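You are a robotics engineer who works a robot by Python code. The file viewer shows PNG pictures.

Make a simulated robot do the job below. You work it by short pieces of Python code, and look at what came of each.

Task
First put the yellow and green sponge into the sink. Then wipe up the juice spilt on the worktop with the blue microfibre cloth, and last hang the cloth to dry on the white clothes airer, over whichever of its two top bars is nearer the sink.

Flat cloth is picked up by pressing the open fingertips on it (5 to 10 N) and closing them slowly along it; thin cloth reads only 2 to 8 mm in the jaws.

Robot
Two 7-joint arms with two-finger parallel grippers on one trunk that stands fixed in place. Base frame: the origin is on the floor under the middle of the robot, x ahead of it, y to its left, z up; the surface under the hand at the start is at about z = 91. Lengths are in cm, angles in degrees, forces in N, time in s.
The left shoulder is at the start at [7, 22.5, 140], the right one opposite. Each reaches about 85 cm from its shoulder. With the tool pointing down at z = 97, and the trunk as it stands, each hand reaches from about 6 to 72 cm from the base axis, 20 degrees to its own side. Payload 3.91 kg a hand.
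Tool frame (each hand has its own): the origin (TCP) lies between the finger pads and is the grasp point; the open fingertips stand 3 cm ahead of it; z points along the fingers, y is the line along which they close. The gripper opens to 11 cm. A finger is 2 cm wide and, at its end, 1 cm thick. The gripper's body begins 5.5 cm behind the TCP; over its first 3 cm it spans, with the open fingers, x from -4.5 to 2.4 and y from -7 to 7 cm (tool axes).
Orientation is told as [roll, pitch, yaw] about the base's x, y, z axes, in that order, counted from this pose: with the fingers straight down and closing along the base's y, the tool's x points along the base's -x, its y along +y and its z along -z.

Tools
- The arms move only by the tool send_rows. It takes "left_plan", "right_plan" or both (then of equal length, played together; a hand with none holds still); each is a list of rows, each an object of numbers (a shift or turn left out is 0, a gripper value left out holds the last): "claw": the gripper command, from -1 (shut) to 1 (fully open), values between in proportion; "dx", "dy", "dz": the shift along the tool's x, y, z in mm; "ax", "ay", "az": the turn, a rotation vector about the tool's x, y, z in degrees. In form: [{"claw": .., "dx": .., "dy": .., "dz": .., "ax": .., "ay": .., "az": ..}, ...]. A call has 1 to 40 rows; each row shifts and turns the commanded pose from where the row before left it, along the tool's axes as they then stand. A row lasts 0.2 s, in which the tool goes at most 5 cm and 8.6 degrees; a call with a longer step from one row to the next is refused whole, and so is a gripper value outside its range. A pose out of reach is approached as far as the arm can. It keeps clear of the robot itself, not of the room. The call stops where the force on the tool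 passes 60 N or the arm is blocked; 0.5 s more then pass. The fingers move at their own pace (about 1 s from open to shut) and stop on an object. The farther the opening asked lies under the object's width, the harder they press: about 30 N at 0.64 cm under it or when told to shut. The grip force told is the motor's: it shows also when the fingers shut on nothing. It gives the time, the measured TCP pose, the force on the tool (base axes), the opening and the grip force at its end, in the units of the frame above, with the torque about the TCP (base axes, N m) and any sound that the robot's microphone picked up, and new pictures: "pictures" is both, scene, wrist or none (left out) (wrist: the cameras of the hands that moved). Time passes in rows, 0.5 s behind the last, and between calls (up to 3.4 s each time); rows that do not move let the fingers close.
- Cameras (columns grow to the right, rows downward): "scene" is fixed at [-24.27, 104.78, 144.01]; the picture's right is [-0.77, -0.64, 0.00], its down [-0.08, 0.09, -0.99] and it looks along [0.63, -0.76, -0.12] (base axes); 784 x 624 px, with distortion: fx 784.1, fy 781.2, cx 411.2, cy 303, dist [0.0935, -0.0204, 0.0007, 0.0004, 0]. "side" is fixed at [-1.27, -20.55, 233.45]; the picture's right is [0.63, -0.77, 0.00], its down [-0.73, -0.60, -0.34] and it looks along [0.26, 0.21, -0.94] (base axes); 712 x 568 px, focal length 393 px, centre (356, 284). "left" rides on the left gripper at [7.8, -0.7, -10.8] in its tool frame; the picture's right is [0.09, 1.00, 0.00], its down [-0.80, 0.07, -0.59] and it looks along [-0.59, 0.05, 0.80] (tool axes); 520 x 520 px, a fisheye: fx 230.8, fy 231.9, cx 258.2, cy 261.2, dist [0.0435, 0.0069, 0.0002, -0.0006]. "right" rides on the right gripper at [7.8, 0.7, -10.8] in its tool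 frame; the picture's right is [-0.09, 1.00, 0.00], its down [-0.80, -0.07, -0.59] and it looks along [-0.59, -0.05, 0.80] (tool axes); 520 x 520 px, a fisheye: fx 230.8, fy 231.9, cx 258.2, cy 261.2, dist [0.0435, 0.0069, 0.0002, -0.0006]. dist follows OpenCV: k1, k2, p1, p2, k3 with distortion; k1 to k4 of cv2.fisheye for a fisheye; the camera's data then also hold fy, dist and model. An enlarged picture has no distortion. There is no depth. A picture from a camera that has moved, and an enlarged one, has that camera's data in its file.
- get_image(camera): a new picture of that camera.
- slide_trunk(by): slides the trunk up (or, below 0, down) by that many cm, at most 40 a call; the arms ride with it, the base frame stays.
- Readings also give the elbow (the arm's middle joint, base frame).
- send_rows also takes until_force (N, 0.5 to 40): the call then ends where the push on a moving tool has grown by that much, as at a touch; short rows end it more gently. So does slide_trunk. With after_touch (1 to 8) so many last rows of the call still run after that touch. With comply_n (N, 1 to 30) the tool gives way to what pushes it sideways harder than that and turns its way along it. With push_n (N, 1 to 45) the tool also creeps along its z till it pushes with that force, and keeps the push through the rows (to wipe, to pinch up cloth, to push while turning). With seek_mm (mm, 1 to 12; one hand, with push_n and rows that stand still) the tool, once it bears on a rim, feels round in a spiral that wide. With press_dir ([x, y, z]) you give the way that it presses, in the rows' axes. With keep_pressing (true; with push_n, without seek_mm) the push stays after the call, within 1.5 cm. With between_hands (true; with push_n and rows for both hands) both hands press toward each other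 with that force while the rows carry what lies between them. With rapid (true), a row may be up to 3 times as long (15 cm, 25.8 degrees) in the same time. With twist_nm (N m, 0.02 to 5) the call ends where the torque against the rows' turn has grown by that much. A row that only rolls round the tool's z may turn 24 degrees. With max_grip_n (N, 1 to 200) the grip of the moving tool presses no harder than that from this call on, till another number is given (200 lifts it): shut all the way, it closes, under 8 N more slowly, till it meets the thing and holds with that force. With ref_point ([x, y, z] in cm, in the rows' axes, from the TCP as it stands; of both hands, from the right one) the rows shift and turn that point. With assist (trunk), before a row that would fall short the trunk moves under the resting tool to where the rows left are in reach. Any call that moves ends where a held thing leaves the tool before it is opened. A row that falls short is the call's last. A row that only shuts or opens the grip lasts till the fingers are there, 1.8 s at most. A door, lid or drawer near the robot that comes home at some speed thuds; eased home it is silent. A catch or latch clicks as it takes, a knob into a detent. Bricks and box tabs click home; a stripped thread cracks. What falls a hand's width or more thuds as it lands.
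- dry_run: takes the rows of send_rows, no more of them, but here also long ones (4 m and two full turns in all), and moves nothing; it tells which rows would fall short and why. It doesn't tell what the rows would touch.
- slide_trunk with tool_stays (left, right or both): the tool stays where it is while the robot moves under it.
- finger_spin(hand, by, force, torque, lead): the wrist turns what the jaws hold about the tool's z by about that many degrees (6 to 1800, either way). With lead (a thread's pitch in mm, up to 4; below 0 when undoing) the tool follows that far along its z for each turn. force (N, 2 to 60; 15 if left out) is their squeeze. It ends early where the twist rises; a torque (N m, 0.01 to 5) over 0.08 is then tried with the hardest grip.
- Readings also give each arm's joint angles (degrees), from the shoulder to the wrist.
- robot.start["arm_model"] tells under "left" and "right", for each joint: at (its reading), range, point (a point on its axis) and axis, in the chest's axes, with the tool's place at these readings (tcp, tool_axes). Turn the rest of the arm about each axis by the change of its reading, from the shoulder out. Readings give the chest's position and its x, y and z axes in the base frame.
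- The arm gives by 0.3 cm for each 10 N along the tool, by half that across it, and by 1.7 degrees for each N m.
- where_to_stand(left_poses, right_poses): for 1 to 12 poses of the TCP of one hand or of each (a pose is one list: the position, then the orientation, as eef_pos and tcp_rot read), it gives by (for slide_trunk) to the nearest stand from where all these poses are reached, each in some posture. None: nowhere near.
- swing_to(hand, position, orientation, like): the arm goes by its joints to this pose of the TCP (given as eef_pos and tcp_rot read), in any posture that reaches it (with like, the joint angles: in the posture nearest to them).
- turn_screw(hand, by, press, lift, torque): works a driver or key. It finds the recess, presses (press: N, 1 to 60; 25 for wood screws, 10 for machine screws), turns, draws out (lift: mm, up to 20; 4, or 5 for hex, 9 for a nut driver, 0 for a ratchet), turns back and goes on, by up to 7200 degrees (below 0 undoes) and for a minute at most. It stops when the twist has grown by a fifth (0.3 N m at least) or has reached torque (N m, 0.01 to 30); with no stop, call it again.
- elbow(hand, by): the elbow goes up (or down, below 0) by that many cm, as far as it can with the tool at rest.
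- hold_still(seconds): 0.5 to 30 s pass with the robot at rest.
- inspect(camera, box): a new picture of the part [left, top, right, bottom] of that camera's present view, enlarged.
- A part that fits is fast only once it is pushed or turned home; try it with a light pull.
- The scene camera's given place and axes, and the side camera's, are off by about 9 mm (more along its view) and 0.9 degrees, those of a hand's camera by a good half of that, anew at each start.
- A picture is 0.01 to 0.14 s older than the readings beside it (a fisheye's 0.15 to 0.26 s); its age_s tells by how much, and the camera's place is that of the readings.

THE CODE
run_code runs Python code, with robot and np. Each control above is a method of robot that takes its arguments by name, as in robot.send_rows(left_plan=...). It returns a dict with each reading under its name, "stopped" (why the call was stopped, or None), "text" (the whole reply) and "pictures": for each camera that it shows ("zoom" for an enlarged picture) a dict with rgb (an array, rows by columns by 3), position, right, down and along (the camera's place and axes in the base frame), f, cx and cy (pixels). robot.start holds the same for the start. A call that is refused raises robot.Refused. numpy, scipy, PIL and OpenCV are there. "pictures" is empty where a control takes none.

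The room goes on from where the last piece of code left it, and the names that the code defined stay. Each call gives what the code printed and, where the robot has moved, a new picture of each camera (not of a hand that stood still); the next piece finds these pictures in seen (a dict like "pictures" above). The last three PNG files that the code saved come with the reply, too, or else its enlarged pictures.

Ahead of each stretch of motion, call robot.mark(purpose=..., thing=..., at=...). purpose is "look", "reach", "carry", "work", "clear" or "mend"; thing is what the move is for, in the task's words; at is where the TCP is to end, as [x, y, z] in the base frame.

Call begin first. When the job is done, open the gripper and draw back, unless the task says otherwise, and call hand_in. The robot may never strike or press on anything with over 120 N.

Request:
begin()

```text
The code runs in /workdir/runs/start0.
time: 0.0
left_eef_pos: [41.34, 16.16, 144.93]
left_tcp_rot: [-0.1, 0.1, 0.0]
left_ft_force: [0.1, -0.6, -0.3]
left_moment: [0.01, 0.01, 0.03]
left_grip_width: 11.01
left_gripper_force: 0.0
left_joint angles: [165.0, 22.9, -131.9, 99.8, -83.8, 63.4, 143.5]
left_elbow: [15.46, 32.84, 166.91]
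right_eef_pos: [49.0, -20.17, 145.17]
right_tcp_rot: [0.0, 0.0, 0.0]
right_ft_force: [0.3, -0.9, 0.6]
right_moment: [-0.03, 0.02, 0.01]
right_grip_width: 11.02
right_gripper_force: 0.0
right_joint angles: [158.2, 14.0, -145.1, 81.5, -83.8, 66.4, 126.5]
right_elbow: [19.25, -28.91, 166.93]
trunk travel left (down, up): [-89.5, 4.5]
chest position: [0.5, 0.07, 140.01]
chest axes: [[1.0, -0.0002, -0.0035], [0.0002, 1.0, 0.0], [0.0035, 0.0, 1.0]]
at 0 s; pictures: scene, right, left, side
```

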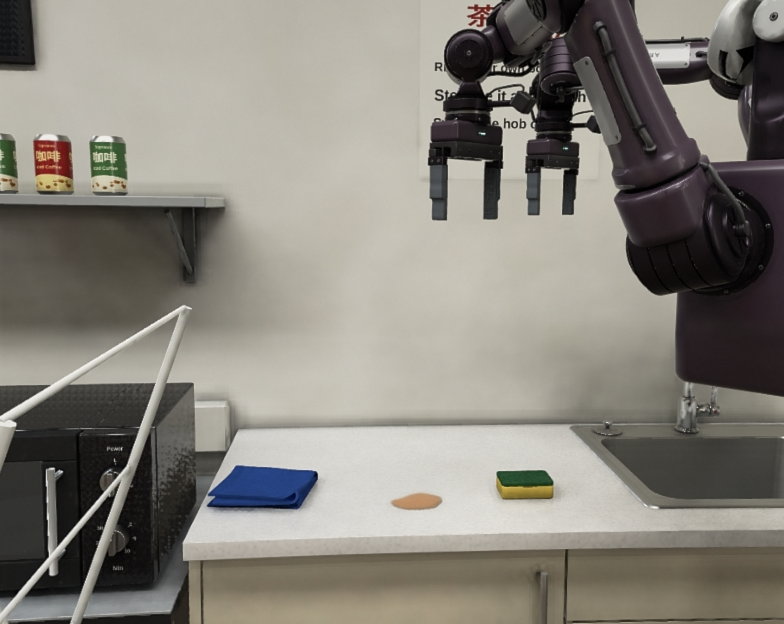

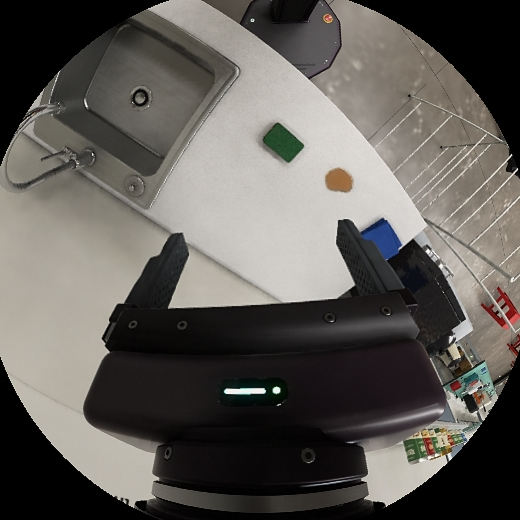

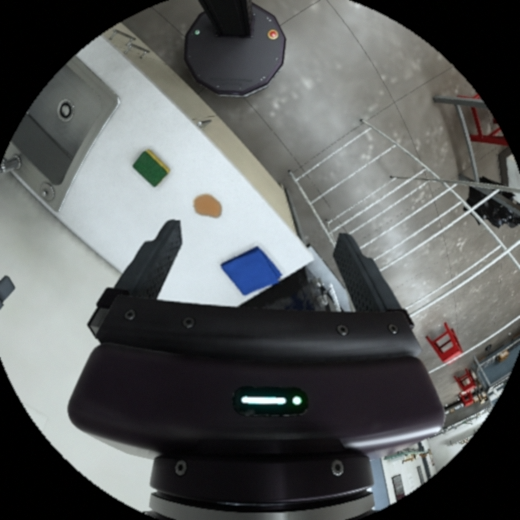

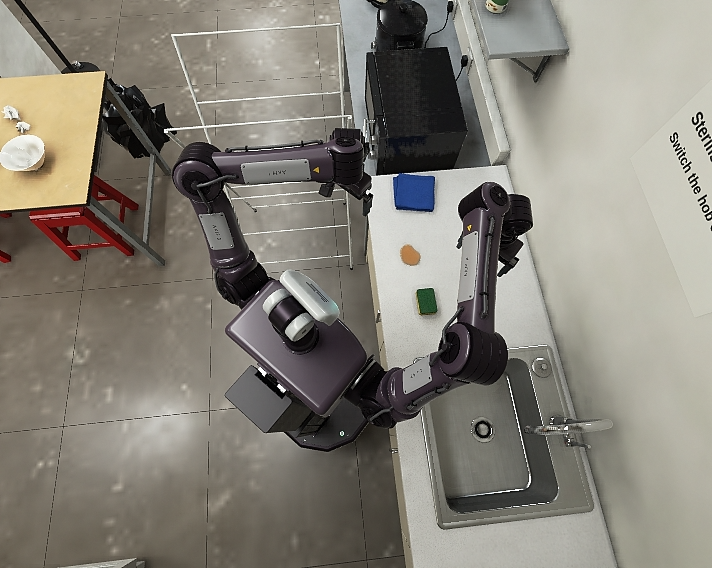

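```python
import numpy as np, cv2
from PIL import Image
S=robot.start
print(S.keys())
for k,v in S['pictures'].items():
    print(k,{a:(b if a!='rgb' else b.shape) for a,b in v.items()})
print(S['arm_model'])
def save(p,name):
    Image.fromarray(p['rgb'] if isinstance(p,dict) else p).save(name)
z1=robot.inspect(camera='side',box=[150,0,400,290]); 
z2=robot.inspect(camera='side',box=[350,150,510,340]); 
z3=robot.inspect(camera='scene',box=[180,420,580,560]); 
print(z1['text'])
```

```text
dict_keys(['stopped', 'text', 'time', 'left_eef_pos', 'left_tcp_rot', 'left_ft_force', 'left_moment', 'left_grip_width', 'left_gripper_force', 'left_joint angles', 'left_elbow', 'right_eef_pos', 'right_tcp_rot', 'right_ft_force', 'right_moment', 'right_grip_width', 'right_gripper_force', 'right_joint angles', 'right_elbow', 'trunk travel left (down, up)', 'chest position', 'chest axes', 'pictures', 'arm_model'])
scene {'position': array([-24.27, 104.78, 144.01]), 'right': array([-0.77  , -0.6381,  0.    ]), 'down': array([-0.0761,  0.0918, -0.9929]), 'along': array([ 0.6335, -0.7645, -0.1192]), 'f': 784.1, 'cx': 411.2, 'cy': 303.0, 'fy': 781.2, 'dist': array([ 0.0935, -0.0204,  0.0007,  0.0004,  0.    ]), 'model': 'radial', 'age_s': 0.108, 'rgb': (624, 784, 3)}
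right {'position': array([ 41.18, -19.52, 156.06]), 'right': array([0.0875, 0.9961, 0.0011]), 'down': array([ 0.801 , -0.0711,  0.5945]), 'along': array([ 0.5923, -0.0511, -0.8041]), 'f': 230.8, 'cx': 258.2, 'cy': 261.2, 'fy': 231.9, 'dist': array([ 0.0435,  0.0069,  0.0002, -0.0006]), 'model': 'fisheye', 'age_s': 0.235, 'rgb': (520, 520, 3)}
left {'position': array([ 33.39,  15.57, 155.78]), 'right': array([-8.700e-02,  9.963e-01,  6.000e-04]), 'down': array([0.8023, 0.0697, 0.5929]), 'along': array([ 0.5906,  0.052 , -0.8053]), 'f': 230.8, 'cx': 258.2, 'cy': 261.2, 'fy': 231.9, 'dist': array([ 0.0435,  0.0069,  0.0002, -0.0006]), 'model': 'fisheye', 'age_s': 0.252, 'rgb': (520, 520, 3)}
side {'position': array([ -1.27, -20.55, 233.45]), 'right': array([ 0.6341, -0.7732,  0.    ]), 'down': array([-0.7282, -0.5972, -0.3361]), 'along': array([ 0.2599,  0.2131, -0.9418]), 'f': 393.4, 'cx': 356.0, 'cy': 284.0, 'age_s': 0.096, 'rgb': (568, 712, 3)}
{'left': {'at': [164.96, 22.88, -131.89, 99.77, -83.82, 63.39, 143.49], 'range': [[-66.0, 170.0], [-23.0, 147.0], [-147.0, 147.0], [2.0, 144.0], [-84.0, 84.0], [-115.0, 115.0], [-172.0, 172.0]], 'point': [[6.51, 15.5, 0.04], [6.51, 22.5, 0.04], [8.63, 26.0, 8.06], [15.03, 32.79, 26.98], [34.8, 12.18, 27.52], [40.21, 16.17, 24.19], [40.25, 16.16, 18.69]], 'axis': [[0.0, -1.0, 0.0], [-0.9666, 0.0, 0.2562], [-0.236, -0.3888, -0.8906], [0.6531, 0.6152, -0.4416], [-0.3547, -0.2667, -0.8961], [-0.5948, 0.8038, -0.0038], [-0.006, 0.0003, 1.0]], 'slides': [False, False, False, False, False, False, False], 'tcp': [40.33, 16.16, 5.19], 'tool_axes': [[-1.0, 0.0002, -0.006], [0.0002, 1.0, -0.0003], [0.006, -0.0003, -1.0]]}, 'right': {'at': [158.2, 14.03, -145.15, 81.49, -83.81, 66.39, 126.53], 'range': [[-66.0, 170.0], [-23.0, 147.0], [-147.0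, 147.0], [2.0, 144.0], [-84.0, 84.0], [-115.0, 115.0], [-172.0, 172.0]], 'point': [[6.51, -15.5, 0.04], [6.51, -22.5, 0.04], [9.72, -24.68, 8.16], [18.85, -28.67, 26.76], [43.76, -14.7, 27.51], [47.87, -20.22, 24.54], [47.91, -20.22, 19.04]], 'axis': [[0.0, -1.0, 0.0], [0.9298, 0.0, -0.3681], [0.3571, -0.2424, 0.9021], [-0.4581, 0.7961, 0.3953], [0.2327, -0.3218, 0.9178], [0.8034, 0.5954, 0.005], [0.0062, 0.0, -1.0]], 'slides': [False, False, False, False, False, False, False], 'tcp': [47.99, -20.22, 5.54], 'tool_axes': [[-1.0, -0.0001, -0.0062], [-0.0001, 1.0, 0.0], [0.0062, 0.0, -1.0]]}}
1.96 times; it has an f, cx and cy of its own
at 0 s; pictures: 002_zoom.png, 003_zoom.png, 004_zoom.png
```

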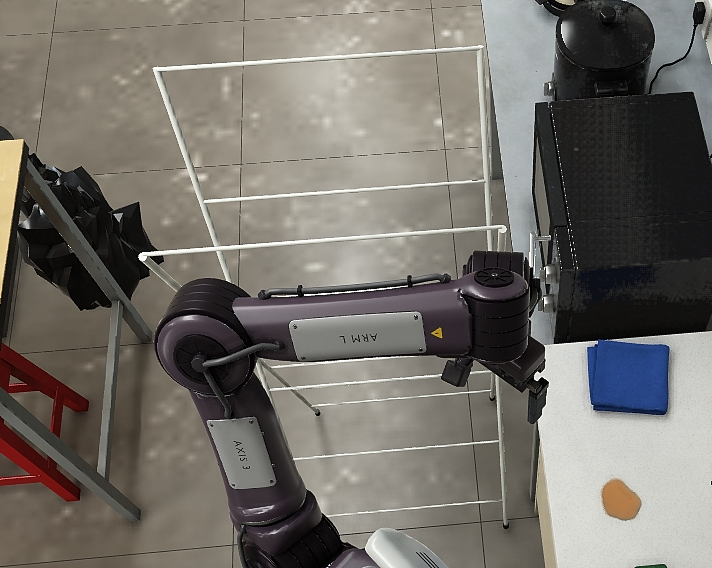

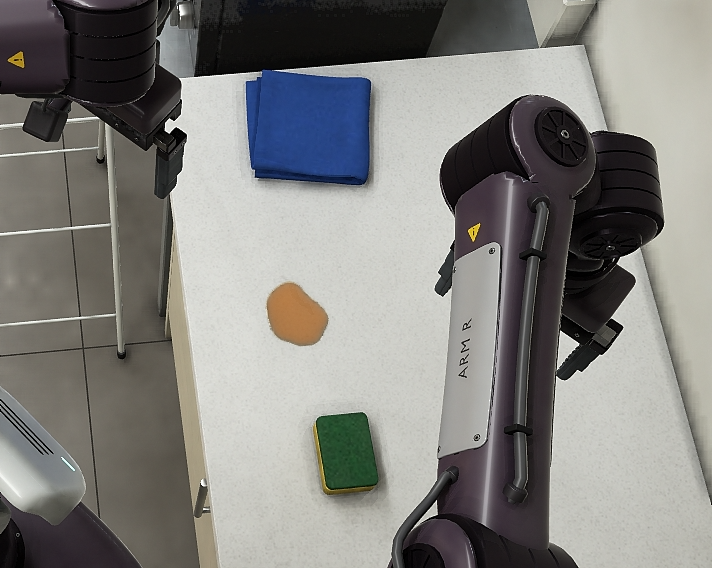

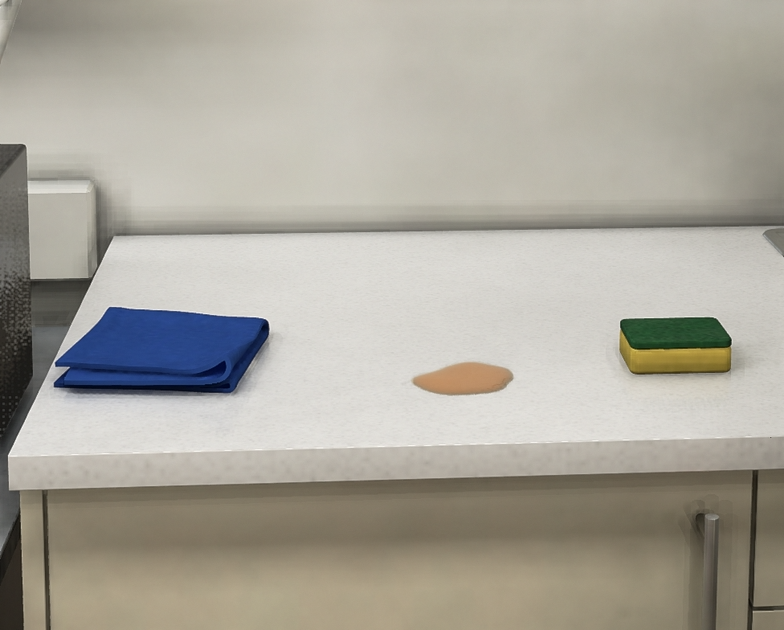

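```python
def ray(p,u,v):
    m=p.get('model')
    fx=p['f'];fy=p.get('fy',fx)
    K=np.array([[fx,0,p['cx']],[0,fy,p['cy']],[0,0,1.]])
    pt=np.array([[[u,v]]],float)
    if m=='fisheye':
        xd=(u-p['cx'])/fx;yd=(v-p['cy'])/fy;td=np.hypot(xd,yd);t=td;k=p['dist']
        for _ in range(30): t=td/(1+k[0]*t**2+k[1]*t**4+k[2]*t**6+k[3]*t**8)
        c=np.array([np.sin(t)*xd/td,np.sin(t)*yd/td,np.cos(t)])
    elif m=='radial':
        x,y=cv2.undistortPoints(pt,K,np.array(p['dist']))[0,0]; c=np.array([x,y,1])
    else: c=np.array([(u-p['cx'])/fx,(v-p['cy'])/fy,1])
    d=c[0]*np.array(p['right'])+c[1]*np.array(p['down'])+c[2]*np.array(p['along'])
    return np.array(p['position'],float),d/np.linalg.norm(d)
def onz(p,u,v,z):
    o,d=ray(p,u,v);return o+d*(z-o[2])/d[2]
def tri(*obs):
    A=np.zeros((3,3));b=np.zeros(3);R=[]
    for p,u,v in obs:
        o,d=ray(p,u,v);M=np.eye(3)-np.outer(d,d);A+=M;b+=M@o;R.append((o,M))
    x=np.linalg.solve(A,b)
    return x.round(2),[round(float(np.linalg.norm(M@(x-o))),2) for o,M in R]
def proj(p,X):
    X=np.array(X,float)-p['position'];c=np.array([X@p['right'],X@p['down'],X@p['along']])
    fx=p['f'];fy=p.get('fy',fx);m=p.get('model')
    if m=='fisheye':
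        r=np.hypot(c[0],c[1]);t=np.arctan2(r,c[2]);k=p['dist'];td=t*(1+k[0]*t**2+k[1]*t**4+k[2]*t**6+k[3]*t**8)
        return np.array([p['cx']+fx*td*c[0]/r,p['cy']+fy*td*c[1]/r])
    x,y=c[0]/c[2],c[1]/c[2]
    if m=='radial':
        k1,k2,p1,p2,k3=p['dist'];r2=x*x+y*y;g=1+k1*r2+k2*r2**2+k3*r2**3
        x,y=x*g+2*p1*x*y+p2*(r2+2*x*x),y*g+p1*(r2+2*y*y)+2*p2*x*y
    return np.array([p['cx']+fx*x,p['cy']+fy*y])
np.set_printoptions(precision=2,suppress=True)
P0=S['pictures'];sc,sd,L0,R0=P0['scene'],P0['side'],P0['left'],P0['right']
Z1,Z2,Z3=[z['pictures']['zoom'] for z in (z1,z2,z3)]
print('spill',tri((Z2,297,314),(Z3,464,379),(L0,208,206),(R0,339,180)))
print('spill',tri((Z2,297,314),(Z3,464,379)),tri((L0,208,206),(R0,339,180)))
print('sponge top',tri((Z2,347,450),(Z3,674,332),(L0,151,168),(R0,283,142)),tri((L0,151,168),(R0,283,142)))
print('corner',tri((Z2,583,45),(Z3,113,237)))
for n,p,uv in [('side',Z2,(297,314)),('scene',Z3,(464,379)),('L',L0,(208,206)),('R',R0,(339,180))]: print(n,onz(p,*uv,91))
zl=robot.inspect(camera='left',box=[110,120,330,320])['pictures']['zoom']
zr=robot.inspect(camera='right',box=[240,100,440,280])['pictures']['zoom']
zl2=robot.inspect(camera='left',box=[270,90,520,370])['pictures']['zoom']
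```

```text
spill (array([60.42,  2.36, 92.92]), [0.27, 0.88, 0.8, 0.69])
spill (array([59.71,  2.29, 93.24]), [0.33, 0.33]) (array([61.62,  2.72, 90.93]), [0.05, 0.05])
sponge top (array([ 48.68, -13.6 ,  95.25]), [0.25, 1.05, 0.94, 0.84]) (array([ 49.63, -13.71,  92.8 ]), [0.18, 0.18])
corner (array([117.79,  -4.43,  94.21]), [0.48, 0.48])
side [61.01  2.82 91.  ]
scene [62.91 -2.09 91.  ]
L [61.54  2.73 91.  ]
R [61.64  2.71 91.  ]
at 0 s; pictures: 005_zoom.png, 006_zoom.png, 007_zoom.png
```

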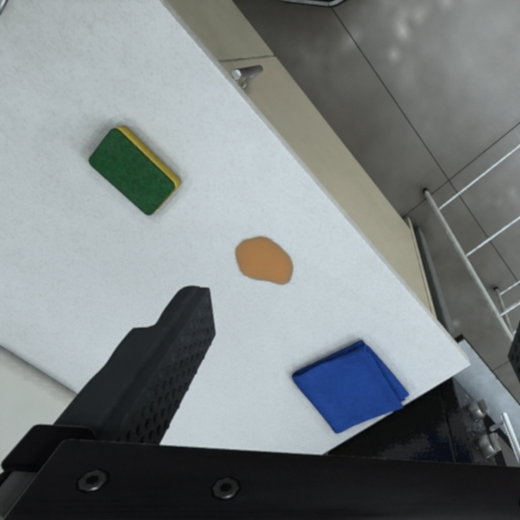

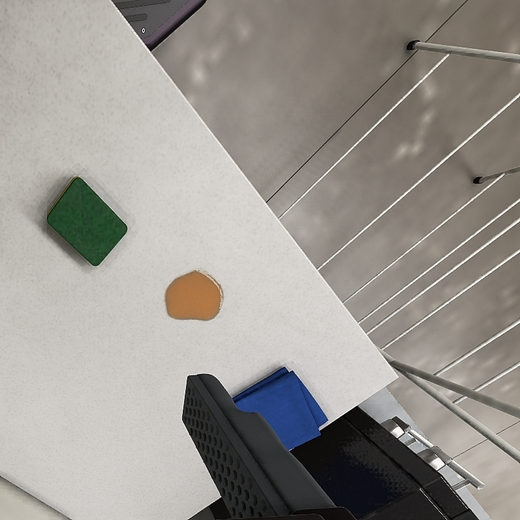

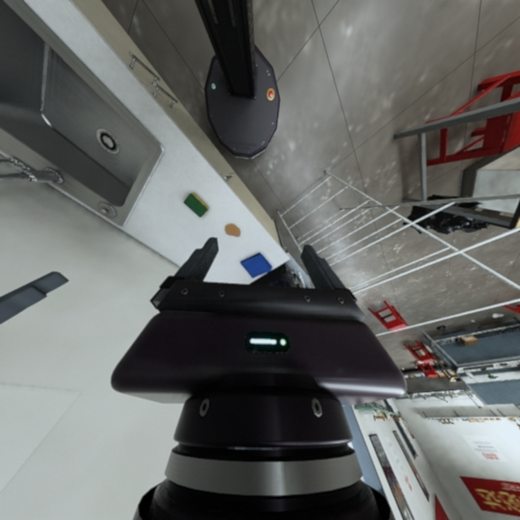

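```python
print({k:v for k,v in zl.items() if k!='rgb'})
print('sponge top corners R')
for uv in [(77,175),(129,229),(96,268),(46,217)]: print(onz(zr,*uv,94.0))
print('L')
for uv in [(115,126),(177,184),(149,217),(87,160)]: print(onz(zl,*uv,94.0))
print(tri((zr,87,222),(zl,132,171)))
print('cloth L')
for uv in [(292,376),(362,340),(409,394),(402,408),(335,433)]: print(onz(zl,*uv,92))
print('cloth side')
for uv in [(263,70),(370,78),(367,184),(255,177),(246,81)]: print(onz(Z2,*uv,92))
print('spill L')
for uv in [(235,255),(245,239),(265,237),(292,262),(288,283),(245,276)]: print(onz(zl,*uv,91))
print('worktop corner',tri((zl,470,364),(zr,398,376)), tri((zl,470,364),(zr,398,376),(Z3,9,456)))
print('edge', onz(zl,163,0,91),onz(zr,112,0,91))
print('sink rim',[onz(sd,*uv,91) for uv in [(420,356),(550,345),(594,511),(439,529)]])
print('drain',tri((sd,482,429),(L0,66,110),(R0,141,97)),tri((L0,66,110),(R0,141,97)))
print('bar end R',tri((Z1,502,230),(sc,186,308)))
a=robot.inspect(camera='side',box=[400,330,630,540])['pictures']['zoom']
b=robot.inspect(camera='scene',box=[0,280,260,624])['pictures']['zoom']
c=robot.inspect(camera='left',box=[340,160,520,340])['pictures']['zoom']
```

```text
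{'position': array([ 33.39,  15.57, 155.78]), 'right': array([-0.09,  1.  ,  0.  ]), 'down': array([0.8 , 0.07, 0.59]), 'along': array([ 0.59,  0.05, -0.81]), 'f': 435.4, 'cx': 362.9, 'cy': 367.9, 'age_s': 0.252}
sponge top corners R
[ 44.4 -14.8  94. ]
[51.01 -8.06 94.  ]
[ 55.51 -12.47  94.  ]
[ 48.64 -19.01  94.  ]
L
[ 43.97 -14.58  94.  ]
[50.29 -8.   94.  ]
[ 55.1  -12.64  94.  ]
[ 48.29 -19.19  94.  ]
(array([ 49.45, -13.68,  93.86]), [0.26, 0.26])
cloth L
[83.15  6.82 92.  ]
[74.18 19.01 92.  ]
[85.55 28.97 92.  ]
[89.19 28.14 92.  ]
[97.12 15.44 92.  ]
cloth side
[87.82 28.98 92.  ]
[96.36 16.46 92.  ]
[82.19  6.85 92.  ]
[73.35 19.35 92.  ]
[84.84 29.72 92.  ]
spill L
[60.95 -1.9  91.  ]
[58.26 -0.17 91.  ]
[57.69  2.86 91.  ]
[61.33  6.89 91.  ]
[64.98  6.22 91.  ]
[64.35 -0.61 91.  ]
worktop corner (array([77.76, 38.96, 91.86]), [0.04, 0.04]) (array([76.68, 37.89, 93.3 ]), [0.5, 0.37, 0.39])
edge [31.04 -7.45 91.  ] [ 29.11 -10.3   91.  ]
sink rim [array([ 31.35, -23.67,  91.  ]), array([ 64.61, -57.93,  91.  ]), array([ 26.74, -95.71,  91.  ]), array([ -8.67, -60.39,  91.  ])]
drain (array([ 28.55, -59.1 ,  72.88]), [0.52, 0.42, 0.62]) (array([ 28.91, -58.48,  74.  ]), [0.42, 0.42])
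bar end R (array([ 70.19,  40.69, 130.43]), [0.43, 0.43])
at 0 s; pictures: 008_zoom.png, 009_zoom.png, 010_zoom.png
```

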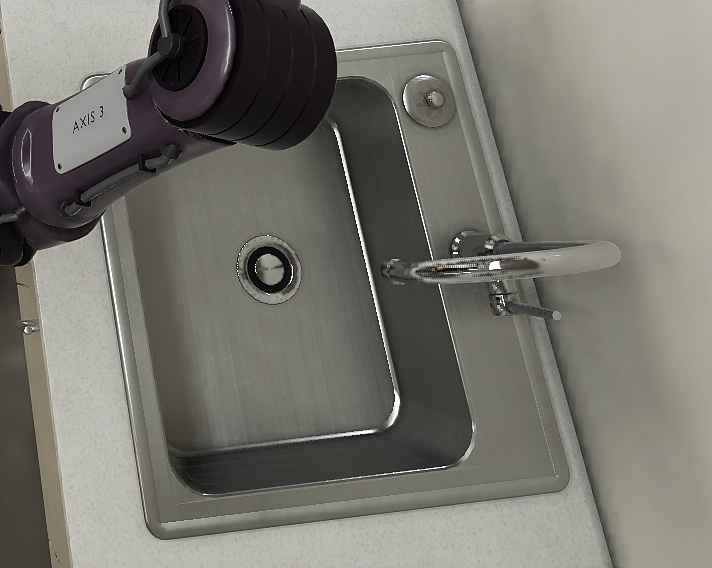

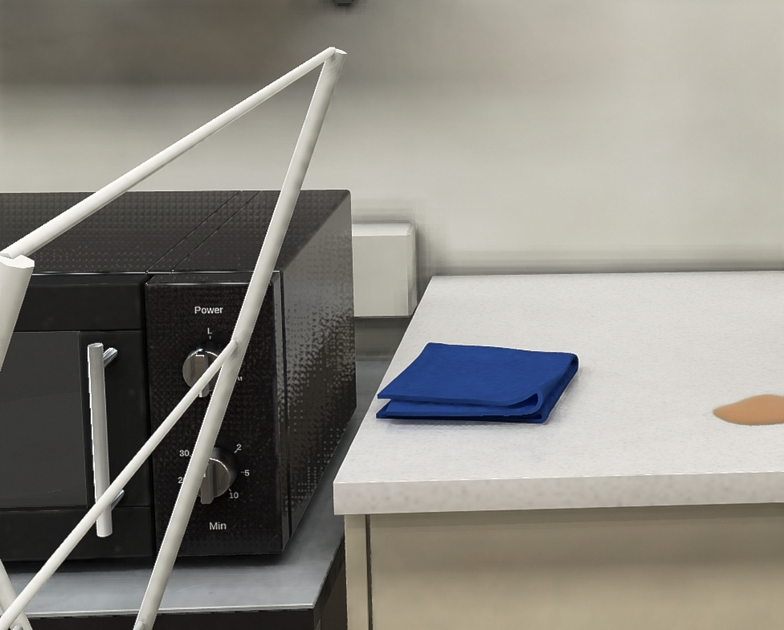

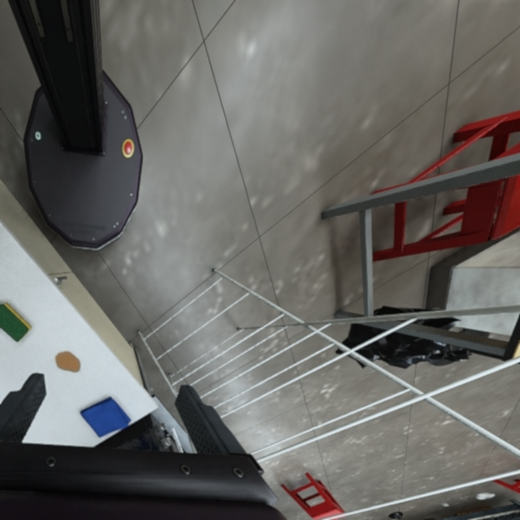

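```python
print('near bar, counter end',tri((Z1,502,230),(b,337,50)))
print('near bar, other end',tri((Z1,143,257),(b,14,260)))
for z in (128,130): print('far',onz(Z1,157,70,z),onz(Z1,480,48,z),'near',onz(Z1,143,257,z),onz(Z1,502,230,z))
print('2nd rung', tri((Z1,486,181),(b,236,345)))
for nm,uv in [('inner sink far-left',(367,78)),('far-right',(478,462)),('near-right',(172,495)),('near-left',(110,110))]: print(nm,onz(a,*uv,91))
print('tap base',onz(a,468,245,91), tri((a,468,245),(sc,686,430)))
print('spout',tri((a,392,270),(R0,55,108)))
print('fingertips L scene',proj(sc,[41.34,16.16+6,141.93]),proj(sc,[41.34,16.16-6,141.93]),'R',proj(sc,[49,-20.17+6,142.17]),proj(sc,[49,-20.17-6,142.17]))
print('spill scene',proj(sc,[61.6,2.7,91]))
d=robot.inspect(camera='side',box=[385,165,445,220])['pictures']['zoom']
e=robot.inspect(camera='scene',box=[200,445,330,525])['pictures']['zoom']
f=robot.inspect(camera='left',box=[212,232,292,305])['pictures']['zoom']
```

```text
near bar, counter end (array([ 70.1 ,  40.62, 130.56]), [0.43, 0.43])
near bar, other end (array([ 28.54,  82.78, 130.4 ]), [0.43, 0.43])
far [ 60.16 116.54 128.  ] [102.94  73.41 128.  ] near [ 29.52  85.75 128.  ] [ 72.3   42.57 128.  ]
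far [ 58.99 113.94 130.  ] [100.96  71.63 130.  ] near [ 28.93  83.73 130.  ] [ 70.9   41.37 130.  ]
2nd rung (array([ 78.78,  51.77, 114.82]), [9.36, 9.36])
inner sink far-left [ 53.15 -51.85  91.  ]
far-right [ 22.44 -85.91  91.  ]
near-right [ -3.44 -59.79  91.  ]
near-left [ 28.07 -27.87  91.  ]
tap base [ 43.16 -72.78  91.  ] (array([ 41.47, -72.12,  93.37]), [0.96, 0.96])
spout (array([ 29.78, -60.52, 112.14]), [0.73, 0.73])
fingertips L scene [427.65 224.71] [479.02 223.4 ] R [522.58 219.48] [556.85 218.72]
spill scene [405.63 511.23]
at 0 s; pictures: 011_zoom.png, 012_zoom.png, 013_zoom.png
```

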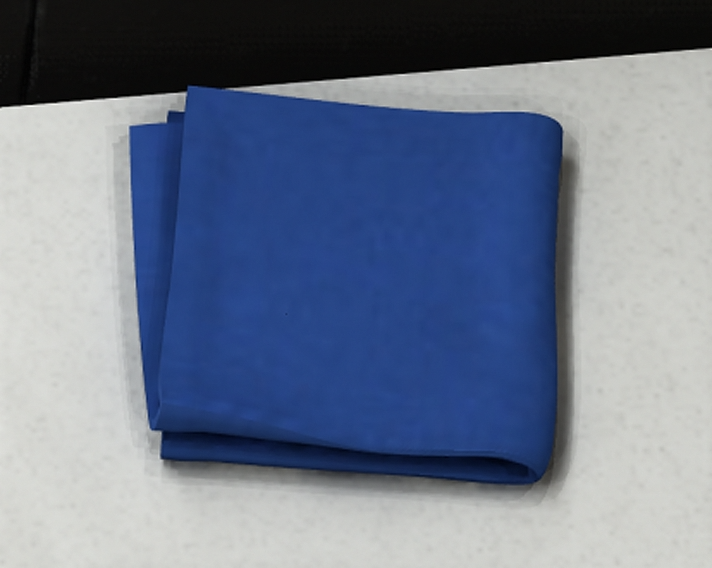

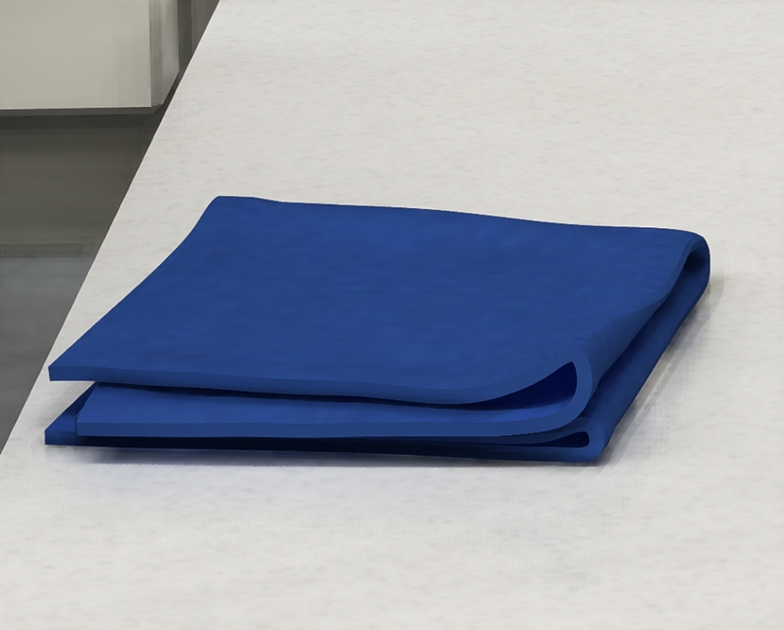

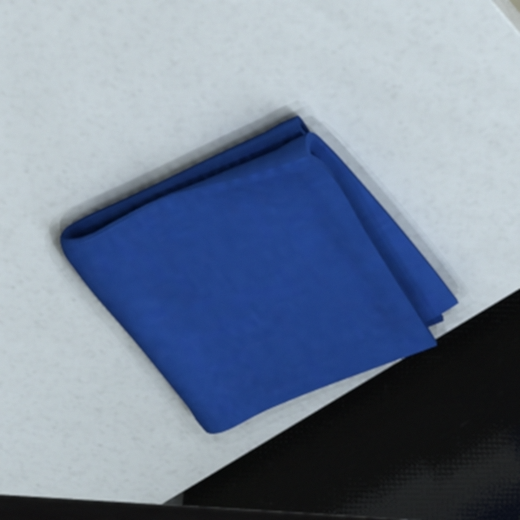

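```python
from scipy.spatial.transform import Rotation as Rot
from scipy.optimize import least_squares
RB=np.diag([-1.,1,-1])
def Rm(rpy): return Rot.from_euler('xyz',rpy,degrees=True).as_matrix()@RB
def rpy(R): return Rot.from_matrix(R@RB.T).as_euler('xyz',degrees=True)
def tilt(yaw,t,spin=0):
    # fingers lean by t towards azimuth yaw; spin about tool z
    return Rot.from_euler('z',yaw,degrees=True).as_matrix()@Rot.from_euler('y',-t,degrees=True).as_matrix()@RB@Rot.from_euler('z',spin,degrees=True).as_matrix()
def pose(p,R): return [float(x) for x in list(p)+list(rpy(R))]
print(tilt(0,30)[:,2])
for p,t in [((78,18,95),0),((78,18,95),10),((78,18,95),20),((78,18,95),30),((85,18,95),20),((85,18,95),30),((85,18,95),45)]:
  for sp in (0,180):
    r=robot.where_to_stand(left_poses=[pose(p,tilt(0,t,sp))]);print(p,t,sp,r['text'])
for yaw in (45,-135):
    r=robot.where_to_stand(right_poses=[pose((49.5,-13.6,94.5),tilt(yaw,0)),pose((33,-46,77.5),tilt(yaw,0))]);print(r['text'])
g=robot.inspect(camera='scene',box=[410,130,610,240])['pictures']['zoom']
```

```text
[ 0.5   0.   -0.87]
(78, 18, 95) 0 0 by: None
(78, 18, 95) 0 180 by: None
(78, 18, 95) 10 0 by: None
(78, 18, 95) 10 180 by: None
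(78, 18, 95) 20 0 by: None
(78, 18, 95) 20 180 by: None
(78, 18, 95) 30 0 by: -30.0
(78, 18, 95) 30 180 by: -30.0
(85, 18, 95) 20 0 by: None
(85, 18, 95) 20 180 by: None
(85, 18, 95) 30 0 by: None
(85, 18, 95) 30 180 by: None
(85, 18, 95) 45 0 by: None
(85, 18, 95) 45 180 by: None
by: -10.0
by: -10.0
at 0 s; pictures: scene, side, 030_zoom.png
```

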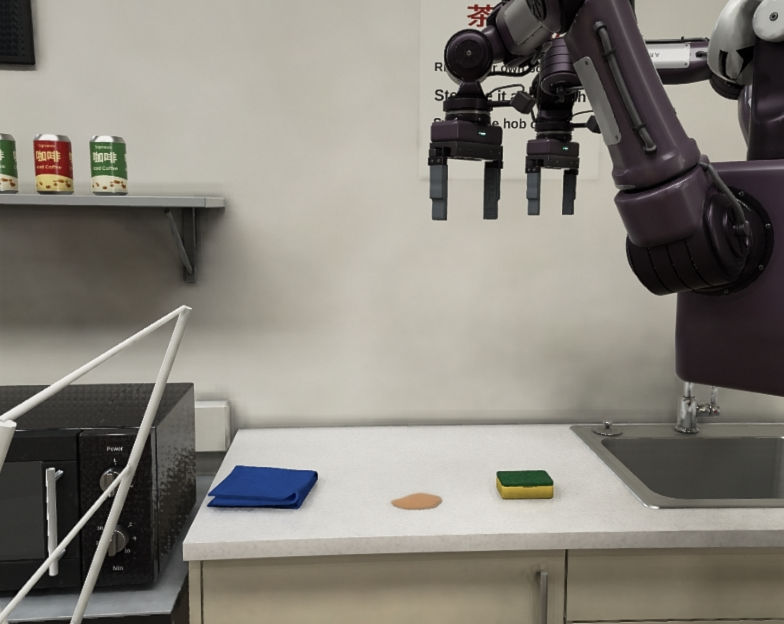

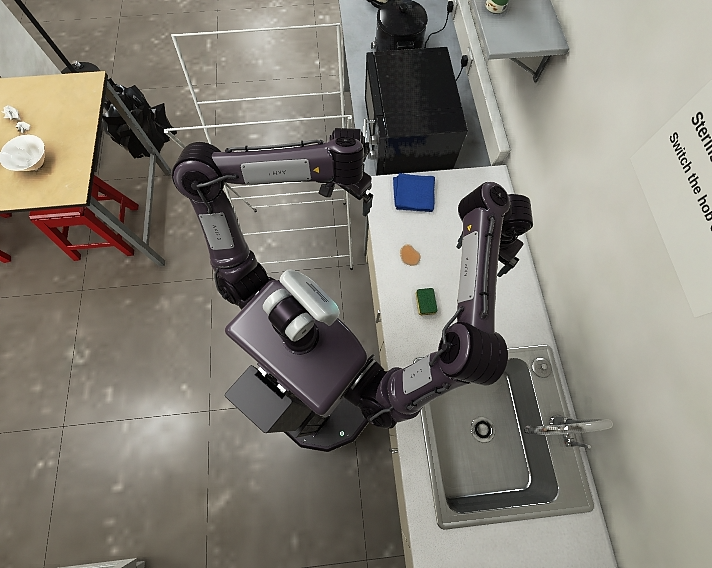

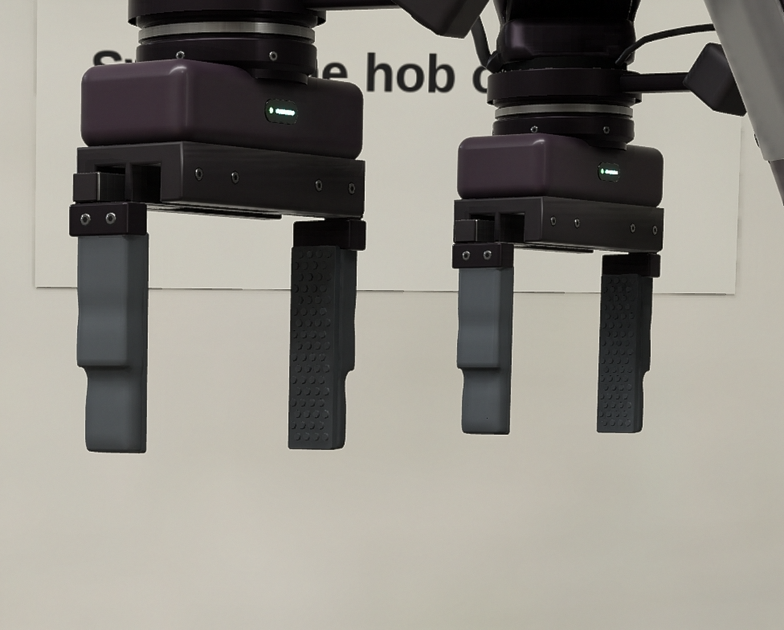

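```python
AM=S['arm_model']
def fk(hand,q,cz=140.0,full=False):
    m=AM[hand];R=np.eye(3);t=np.zeros(3);pts=[]
    for i in range(7):
        ax=np.array(m['axis'][i]);p=np.array(m['point'][i])
        pts.append(R@p+t)
        Ri=Rot.from_rotvec(ax/np.linalg.norm(ax)*np.radians(q[i]-m['at'][i])).as_matrix()
        t=R@(p-Ri@p)+t;R=R@Ri
    C=np.array(S['chest axes']).T;c=np.array([0.5,0.07,cz])
    P=C@(R@np.array(m['tcp'])+t)+c;RR=C@R@np.array(m['tool_axes']).T
    if full: return P,RR,[C@x+c for x in pts]
    return P,RR
print(fk('left',AM['left']['at']))
def ik(hand,p,R,cz,q0):
    rg=np.array(AM[hand]['range']);q0=np.clip(q0,rg[:,0]+.5,rg[:,1]-.5)
    def f(q):
        P,RR=fk(hand,q,cz)
        return np.r_[P-p,Rot.from_matrix(RR@R.T).as_rotvec()*30,(q-q0)*0.001]
    r=least_squares(f,q0,bounds=(rg[:,0],rg[:,1]))
    return r.x,np.linalg.norm(r.fun[:3]),np.linalg.norm(r.fun[3:6])/30*57.3
# max wrist reach
best=0
for q4 in range(2,40,4):
  for q5 in range(-84,85,12):
    q=np.array([90,0,0,q4,q5,0,0.]);P,RR,pts=fk('left',q,full=True);dd=np.linalg.norm(pts[5]-pts[1])
    if dd>best:best=dd;bq=q
print(best,bq,fk('left',bq,full=True))
P,RR,pts=fk('left',[0,0,0,0,0,0,0],full=True);print(np.array(pts),P,RR)
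# camera refit
def refit(p,pairs):
    def mk(x):
        Q=Rot.from_rotvec(np.radians(x[:3])).as_matrix()
        return dict(position=np.array(p['position'])+x[3:],right=Q@p['right'],down=Q@p['down'],along=Q@p['along'])
    def f(x):
        o=mk(x);r=[]
        for pic,uv,X,w in pairs:
            pp=dict(pic);pp.update(o)
            r+=list((proj(pp,X)-uv)/pic['f']*np.linalg.norm(np.array(X)-o['position'])/w)
        return np.r_[r,x[:3]/0.6,x[3:]/0.6]
    r=least_squares(f,np.zeros(6));print(r.x,r.fun[:-6]);return mk(r.x)
SC=refit(sc,[(g,(117,452),(41.34,22.16,141.93),.2),(g,(316,449),(41.34,10.16,141.93),.2),(g,(486,433),(49,-14.17,142.17),.2),(g,(620,433),(49,-26.17,142.17),.2),(Z3,(464,379),(61.5,2.7,91),.5),(Z3,(674,332),(49.5,-13.65,93.9),.5)])
def fix(p,o): q=dict(p);q.update(o);return q
SD=refit(sd,[(Z2,(297,314),(61.5,2.7,91),.4),(Z2,(347,450),(49.5,-13.65,93.9),.4),(Z2,(168,194),(41.34,22.16,141.93),5),(Z2,(565,375),(49,-26.17,142.17),.4)])
print(proj(Z2,(41.34,22.16,141.93)),proj(Z2,(41.34,10.16,141.93)),proj(Z2,(49,-26.17,142.17)),proj(Z2,(49,-14.17,142.17)))
```

```text
(array([ 40.85,  16.22, 145.05]), array([[-1.,  0.,  0.],
       [ 0.,  1., -0.],
       [-0., -0., -1.]]))
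66.12037832650688 [90.  0.  0.  6.  0.  0.  0.] (array([ 91.92,  22.57, 145.79]), array([[ 0.1 ,  0.  ,  0.99],
       [ 0.  ,  1.  , -0.  ],
       [-0.99,  0.  ,  0.1 ]]), [array([  7.01,  15.57, 140.02]), array([  7.01,  22.57, 140.02]), array([ 16.02,  22.57, 140.02]), array([ 37.02,  22.56, 142.03]), array([ 65.57,  22.56, 143.02]), array([ 73.03,  22.56, 143.8 ]), array([ 78.5 ,  22.57, 144.38])])
[[  7.01  15.57 140.02]
 [  7.01  22.57 140.02]
 [  7.02  22.57 131.01]
 [  9.02  22.57 110.01]
 [  7.02  22.57  81.52]
 [  7.03  22.57  74.02]
 [  7.03  22.58  68.52]] [ 7.02 22.59 55.02] [[-1.  0. -0.]
 [ 0.  1.  0.]
 [ 0.  0. -1.]]
[ 0.17  0.37  0.67 -0.1   0.67  0.05] [-0.2  -0.01  0.13 -0.26  0.04 -0.03 -0.03 -0.57 -0.39  1.22  0.06  0.95]
[-0.11 -0.15  0.1   0.13  0.02  0.13] [-0.1   0.21  0.11  0.05 -1.91 -1.41  0.21 -0.28]
[ 68.41 115.59] [171.9  189.76] [570.27 369.69] [450.47 286.51]
at 0 s; pictures: none, as the robot has not moved
```

```python
U=np.array([1,1,0])/2**.5;V=np.array([1,-1,0])/2**.5
def uv(u,v,z): return U*u+V*v+np.array([0,0,z])
def touv(p): return np.array([p@U,p@V,p[2]])
scf=fix(sc,SC);bf=fix(b,SC);ef=fix(e,SC);sdf=fix(sd,SD);Z1f=fix(Z1,SD);df=fix(d,SD);af=fix(a,SD)
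B1=tri((Z1f,502,230),(bf,337,50));B2=tri((Z1f,143,257),(bf,14,260));print(B1,B2,touv(B1[0]),touv(B2[0]))
print('cloth top near corner',tri((df,160,405),(ef,577,352),(f,311,135)))
print('cloth top free corner',tri((df,189,87),(ef,50,368),(f,437,343)))
print('cloth centre corner',tri((df,540,470),(ef,705,240),(f,63,238)))
print('cloth far corner',tri((df,555,120),(ef,218,198),(f,212,432)))
print('cloth bottom near corner',tri((df,162,459),(ef,598,458),(f,298,117)))
print('microwave top front',touv(tri((bf,281,272),(sdf,384,135))[0]),'top back',tri((bf,350,190),(sdf,467,131)))
print('spout',touv(tri((af,392,270),(R0,55,108))[0]), 'arc',tri((af,618,252),(R0,6,178)))
for cz in (125,112):
    q=np.array(AM['right']['at'])
    for p,R in [((49,-20,cz+5),tilt(0,0)),((49.5,-13.6,105),tilt(45,0)),((49.5,-13.6,94.7),tilt(45,0)),(uv(10,48,102),tilt(45,0)),(uv(-11,53,98),tilt(45,0)),(uv(-11,53,88),tilt(45,0)),(uv(-11,53,77.5),tilt(45,0))]:
        q,e1,e2=ik('right',np.array(p),R,cz,q);print(cz,np.array(p),q.round(),round(e1,2),round(e2,1),'elbow uv',touv(fk('right',q,cz,True)[2][3]))
print(robot.where_to_stand(left_poses=[pose((78,18,95),tilt(0,30)),pose((57,-2,94.5),tilt(0,30))],right_poses=[pose((49.5,-13.6,94.5),tilt(45,0)),pose(uv(-11,53,77.5),tilt(45,0))])['text'])
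```

```text
(array([ 71.56,  41.6 , 129.49]), [0.16, 0.16]) (array([ 29.14,  83.7 , 129.7 ]), [0.18, 0.18]) [ 80.02  21.18 129.49] [ 79.79 -38.58 129.7 ]
cloth top near corner (array([73.56, 19.72, 95.39]), [0.3, 0.24, 0.52])
cloth top free corner (array([86.95, 28.05, 94.19]), [0.17, 0.05, 0.15])
cloth centre corner (array([82.12,  7.09, 93.4 ]), [0.05, 0.09, 0.12])
cloth far corner (array([95.16, 15.83, 94.13]), [0.07, 0.05, 0.13])
cloth bottom near corner (array([73.81, 19.08, 92.24]), [0.13, 0.07, 0.16])
microwave top front [ 88.73  35.23 108.45] top back (array([110.85,  14.46, 107.92]), [0.31, 0.31])
spout [-21.5   64.   112.48] arc (array([ 41.16, -72.19, 123.14]), [1.34, 1.34])
125 [ 49 -20 130] [ 157.   14. -145.   81.  -83.   66.  127.] 0.0 0.0 elbow uv [ -5.99  34.14 151.52]
125 [ 49.5 -13.6 105. ] [ 134.   20. -139.  102.  -52.   34.  121.] 0.0 0.0 elbow uv [ -1.86  42.52 143.76]
125 [ 49.5 -13.6  94.7] [ 121.   18. -142.   99.  -45.   23.  122.] 0.0 0.0 elbow uv [  1.63  44.65 138.39]
125 [ 41.01 -26.87 102.  ] [ 141.   50. -147.  121.  -63.   19.  105.] 0.0 0.0 elbow uv [-16.7   46.36 139.78]
125 [ 29.7  -45.25  98.  ] [ 70. 104. -74. 122. -84.   2.  63.] 0.0 0.0 elbow uv [-35.31  38.23 127.4 ]
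125 [ 29.7  -45.25  88.  ] [ 61.  99. -86. 116. -66.  -7.  60.] 0.0 0.0 elbow uv [-33.68  40.4  126.4 ]
125 [ 29.7  -45.25  77.5 ] [ 52.  88. -95. 103. -48. -10.  57.] 0.0 0.0 elbow uv [-30.33  43.68 122.89]
112 [ 49 -20 117] [ 157.   14. -145.   81.  -83.   66.  127.] 0.0 0.0 elbow uv [ -5.99  34.14 138.52]
112 [ 49.5 -13.6 105. ] [ 148.   18. -137.   96.  -62.   51.  113.] 0.0 0.0 elbow uv [ -4.58  38.25 135.69]
112 [ 49.5 -13.6  94.7] [ 137.   20. -138.  101.  -54.   37.  119.] 0.0 0.0 elbow uv [ -2.68  41.93 131.79]
112 [ 41.01 -26.87 102.  ] [ 161.   44. -147.  118.  -71.   40.  101.] 0.0 0.0 elbow uv [-18.84  41.32 132.53]
112 [ 29.7  -45.25  98.  ] [ 148.   71. -147.  112.  -84.   16.   78.] 13.87 0.6 elbow uv [-25.66  45.64 120.43]
112 [ 29.7  -45.25  88.  ] [ 140.   86. -147.  111.  -84.    1.   69.] 8.44 2.3 elbow uv [-29.64  44.3  113.39]
112 [ 29.7  -45.25  77.5 ] [ 123.  106. -133.  116.  -84.  -12.   58.] 0.0 0.0 elbow uv [-35.08  38.04 107.16]
by: -20.0
at 0 s; pictures: scene, side
```

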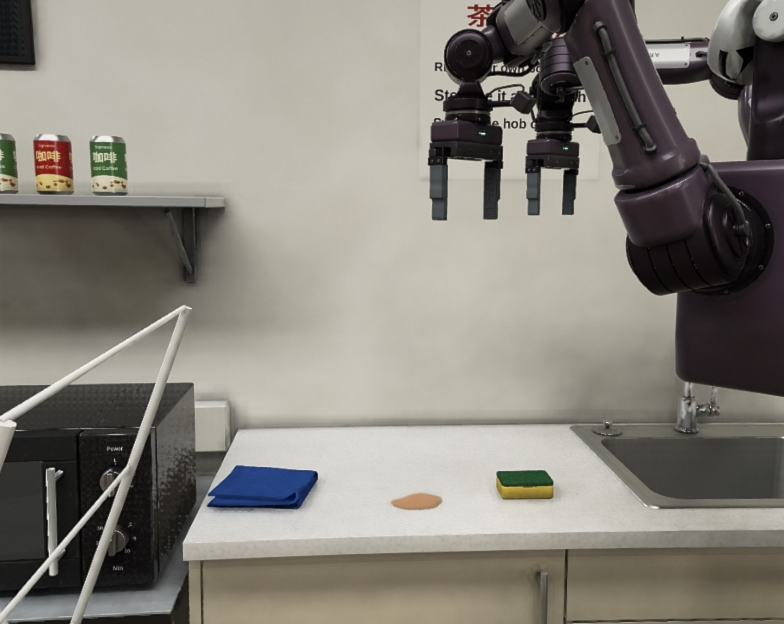

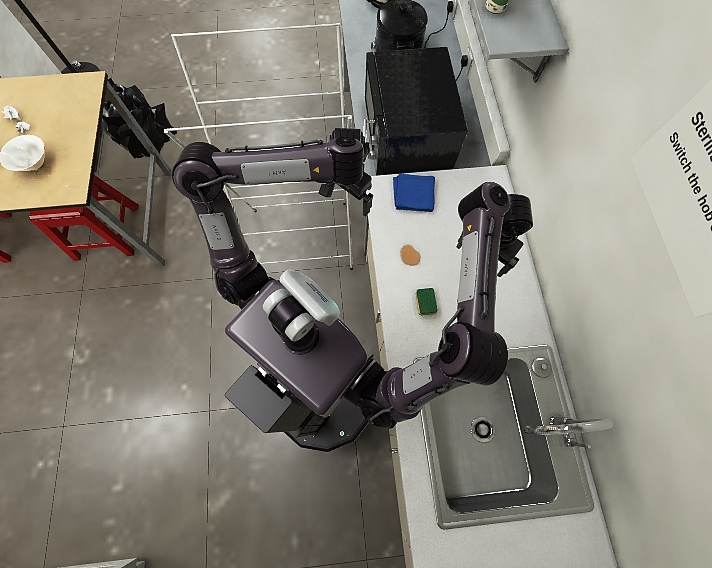

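```python
from scipy.spatial.transform import Slerp
from scipy.interpolate import PchipInterpolator
last=S
def cur(h): return np.array(last[h+'_eef_pos'],float),Rm(last[h+'_tcp_rot'])
def mkrows(poses,claws=None):
    rows=[]
    for i in range(1,len(poses)):
        (p0,R0_),(p1,R1)=poses[i-1],poses[i]
        dd=R0_.T@(p1-p0)*10;aa=np.degrees(Rot.from_matrix(R0_.T@R1).as_rotvec())
        r=dict(dx=float(dd[0]),dy=float(dd[1]),dz=float(dd[2]),ax=float(aa[0]),ay=float(aa[1]),az=float(aa[2]))
        if claws is not None and claws[i] is not None: r['claw']=float(claws[i])
        rows.append(r)
    return rows
def path(way,step=3.5,astep=7.0,ease=True,n=None):
    # smooth path through waypoints [(p,R),...]
    ps=np.array([w[0] for w in way],float);Rs=Rot.from_matrix([w[1] for w in way])
    seg=[max(np.linalg.norm(ps[i+1]-ps[i])/step,np.degrees((Rs[i].inv()*Rs[i+1]).magnitude())/astep,1e-3) for i in range(len(ps)-1)]
    s=np.r_[0,np.cumsum(seg)];fp=PchipInterpolator(s,ps);fr=Slerp(s,Rs)
    ss=np.linspace(0,s[-1],600);PP=fp(ss);RRs=fr(ss)
    c=np.r_[0,np.cumsum(np.maximum(np.linalg.norm(np.diff(PP,axis=0),axis=1)/step,np.degrees((RRs[:-1].inv()*RRs[1:]).magnitude())/astep))]
    if n is None: n=int(np.ceil(c[-1]))+(2 if ease else 0)
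    w=np.ones(n)
    if ease and n>=5: w[0]=w[-1]=.35;w[1]=w[-2]=.75
    t=np.r_[0,np.cumsum(w)]/w.sum()*c[-1];st=np.clip(np.interp(t,c,ss),0,s[-1])
    return [(fp(x),fr(x).as_matrix()) for x in st]
def show(r):
    global last
    last={**last,**{k:v for k,v in r.items() if k!='pictures'}};print(r['text']);return r
robot.mark(purpose='reach',thing='yellow and green sponge',at=[49.5,-13.65,94.8])
r=show(robot.slide_trunk(by=-20))
Rs=tilt(46,0);ps=np.array([49.5,-13.65,94.8])
pa=path([cur('right'),(ps+[0,0,8],Rs),(ps,Rs)])
pb=path([(ps,Rs),(ps+[-1,-1,5],Rs),(uv(5,51,100),Rs),(uv(-9,54,95),Rs),(uv(-10.5,54,86),Rs),(uv(-10.5,54,78),Rs)])
print(len(pa),len(pb))
print(robot.dry_run(right_plan=mkrows(pa+pb[1:]))['text'])
```

```text
time: 3.0
left_eef_pos: [41.18, 16.11, 124.85]
left_tcp_rot: [-0.1, 0.1, 0.0]
left_ft_force: [0.1, -0.7, -0.4]
left_moment: [-0.02, 0.0, 0.02]
left_grip_width: 11.01
left_gripper_force: 0.0
left_joint angles: [164.9, 22.8, -131.9, 99.6, -83.9, 63.4, 143.3]
left_elbow: [15.82, 32.93, 146.79]
right_eef_pos: [49.05, -20.26, 125.06]
right_tcp_rot: [0.0, 0.1, 0.0]
right_ft_force: [-0.6, 0.1, 1.0]
right_moment: [-0.01, 0.0, -0.02]
right_grip_width: 11.02
right_gripper_force: 0.0
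right_joint angles: [158.1, 13.8, -145.5, 81.2, -83.6, 66.6, 126.5]
right_elbow: [19.62, -28.43, 146.6]
trunk travel left (down, up): [-69.5, 24.5]
chest position: [0.28, -0.08, 120.16]
chest axes: [[1.0, 0.0, -0.0034], [0.0, 1.0, 0.0], [0.0034, 0.0, 1.0]]
13 20
right hand would fall short: row 22, 23, 24, 25 (row 22: joint 3, 5 at its end (1 is at the shoulder); short by 2.4 cm and 0.0 degrees; another posture of the arm reaches the last pose; with assist the robot looks for a place from which the rows are in reach)
at 3 s; pictures: scene, right, left, side
```

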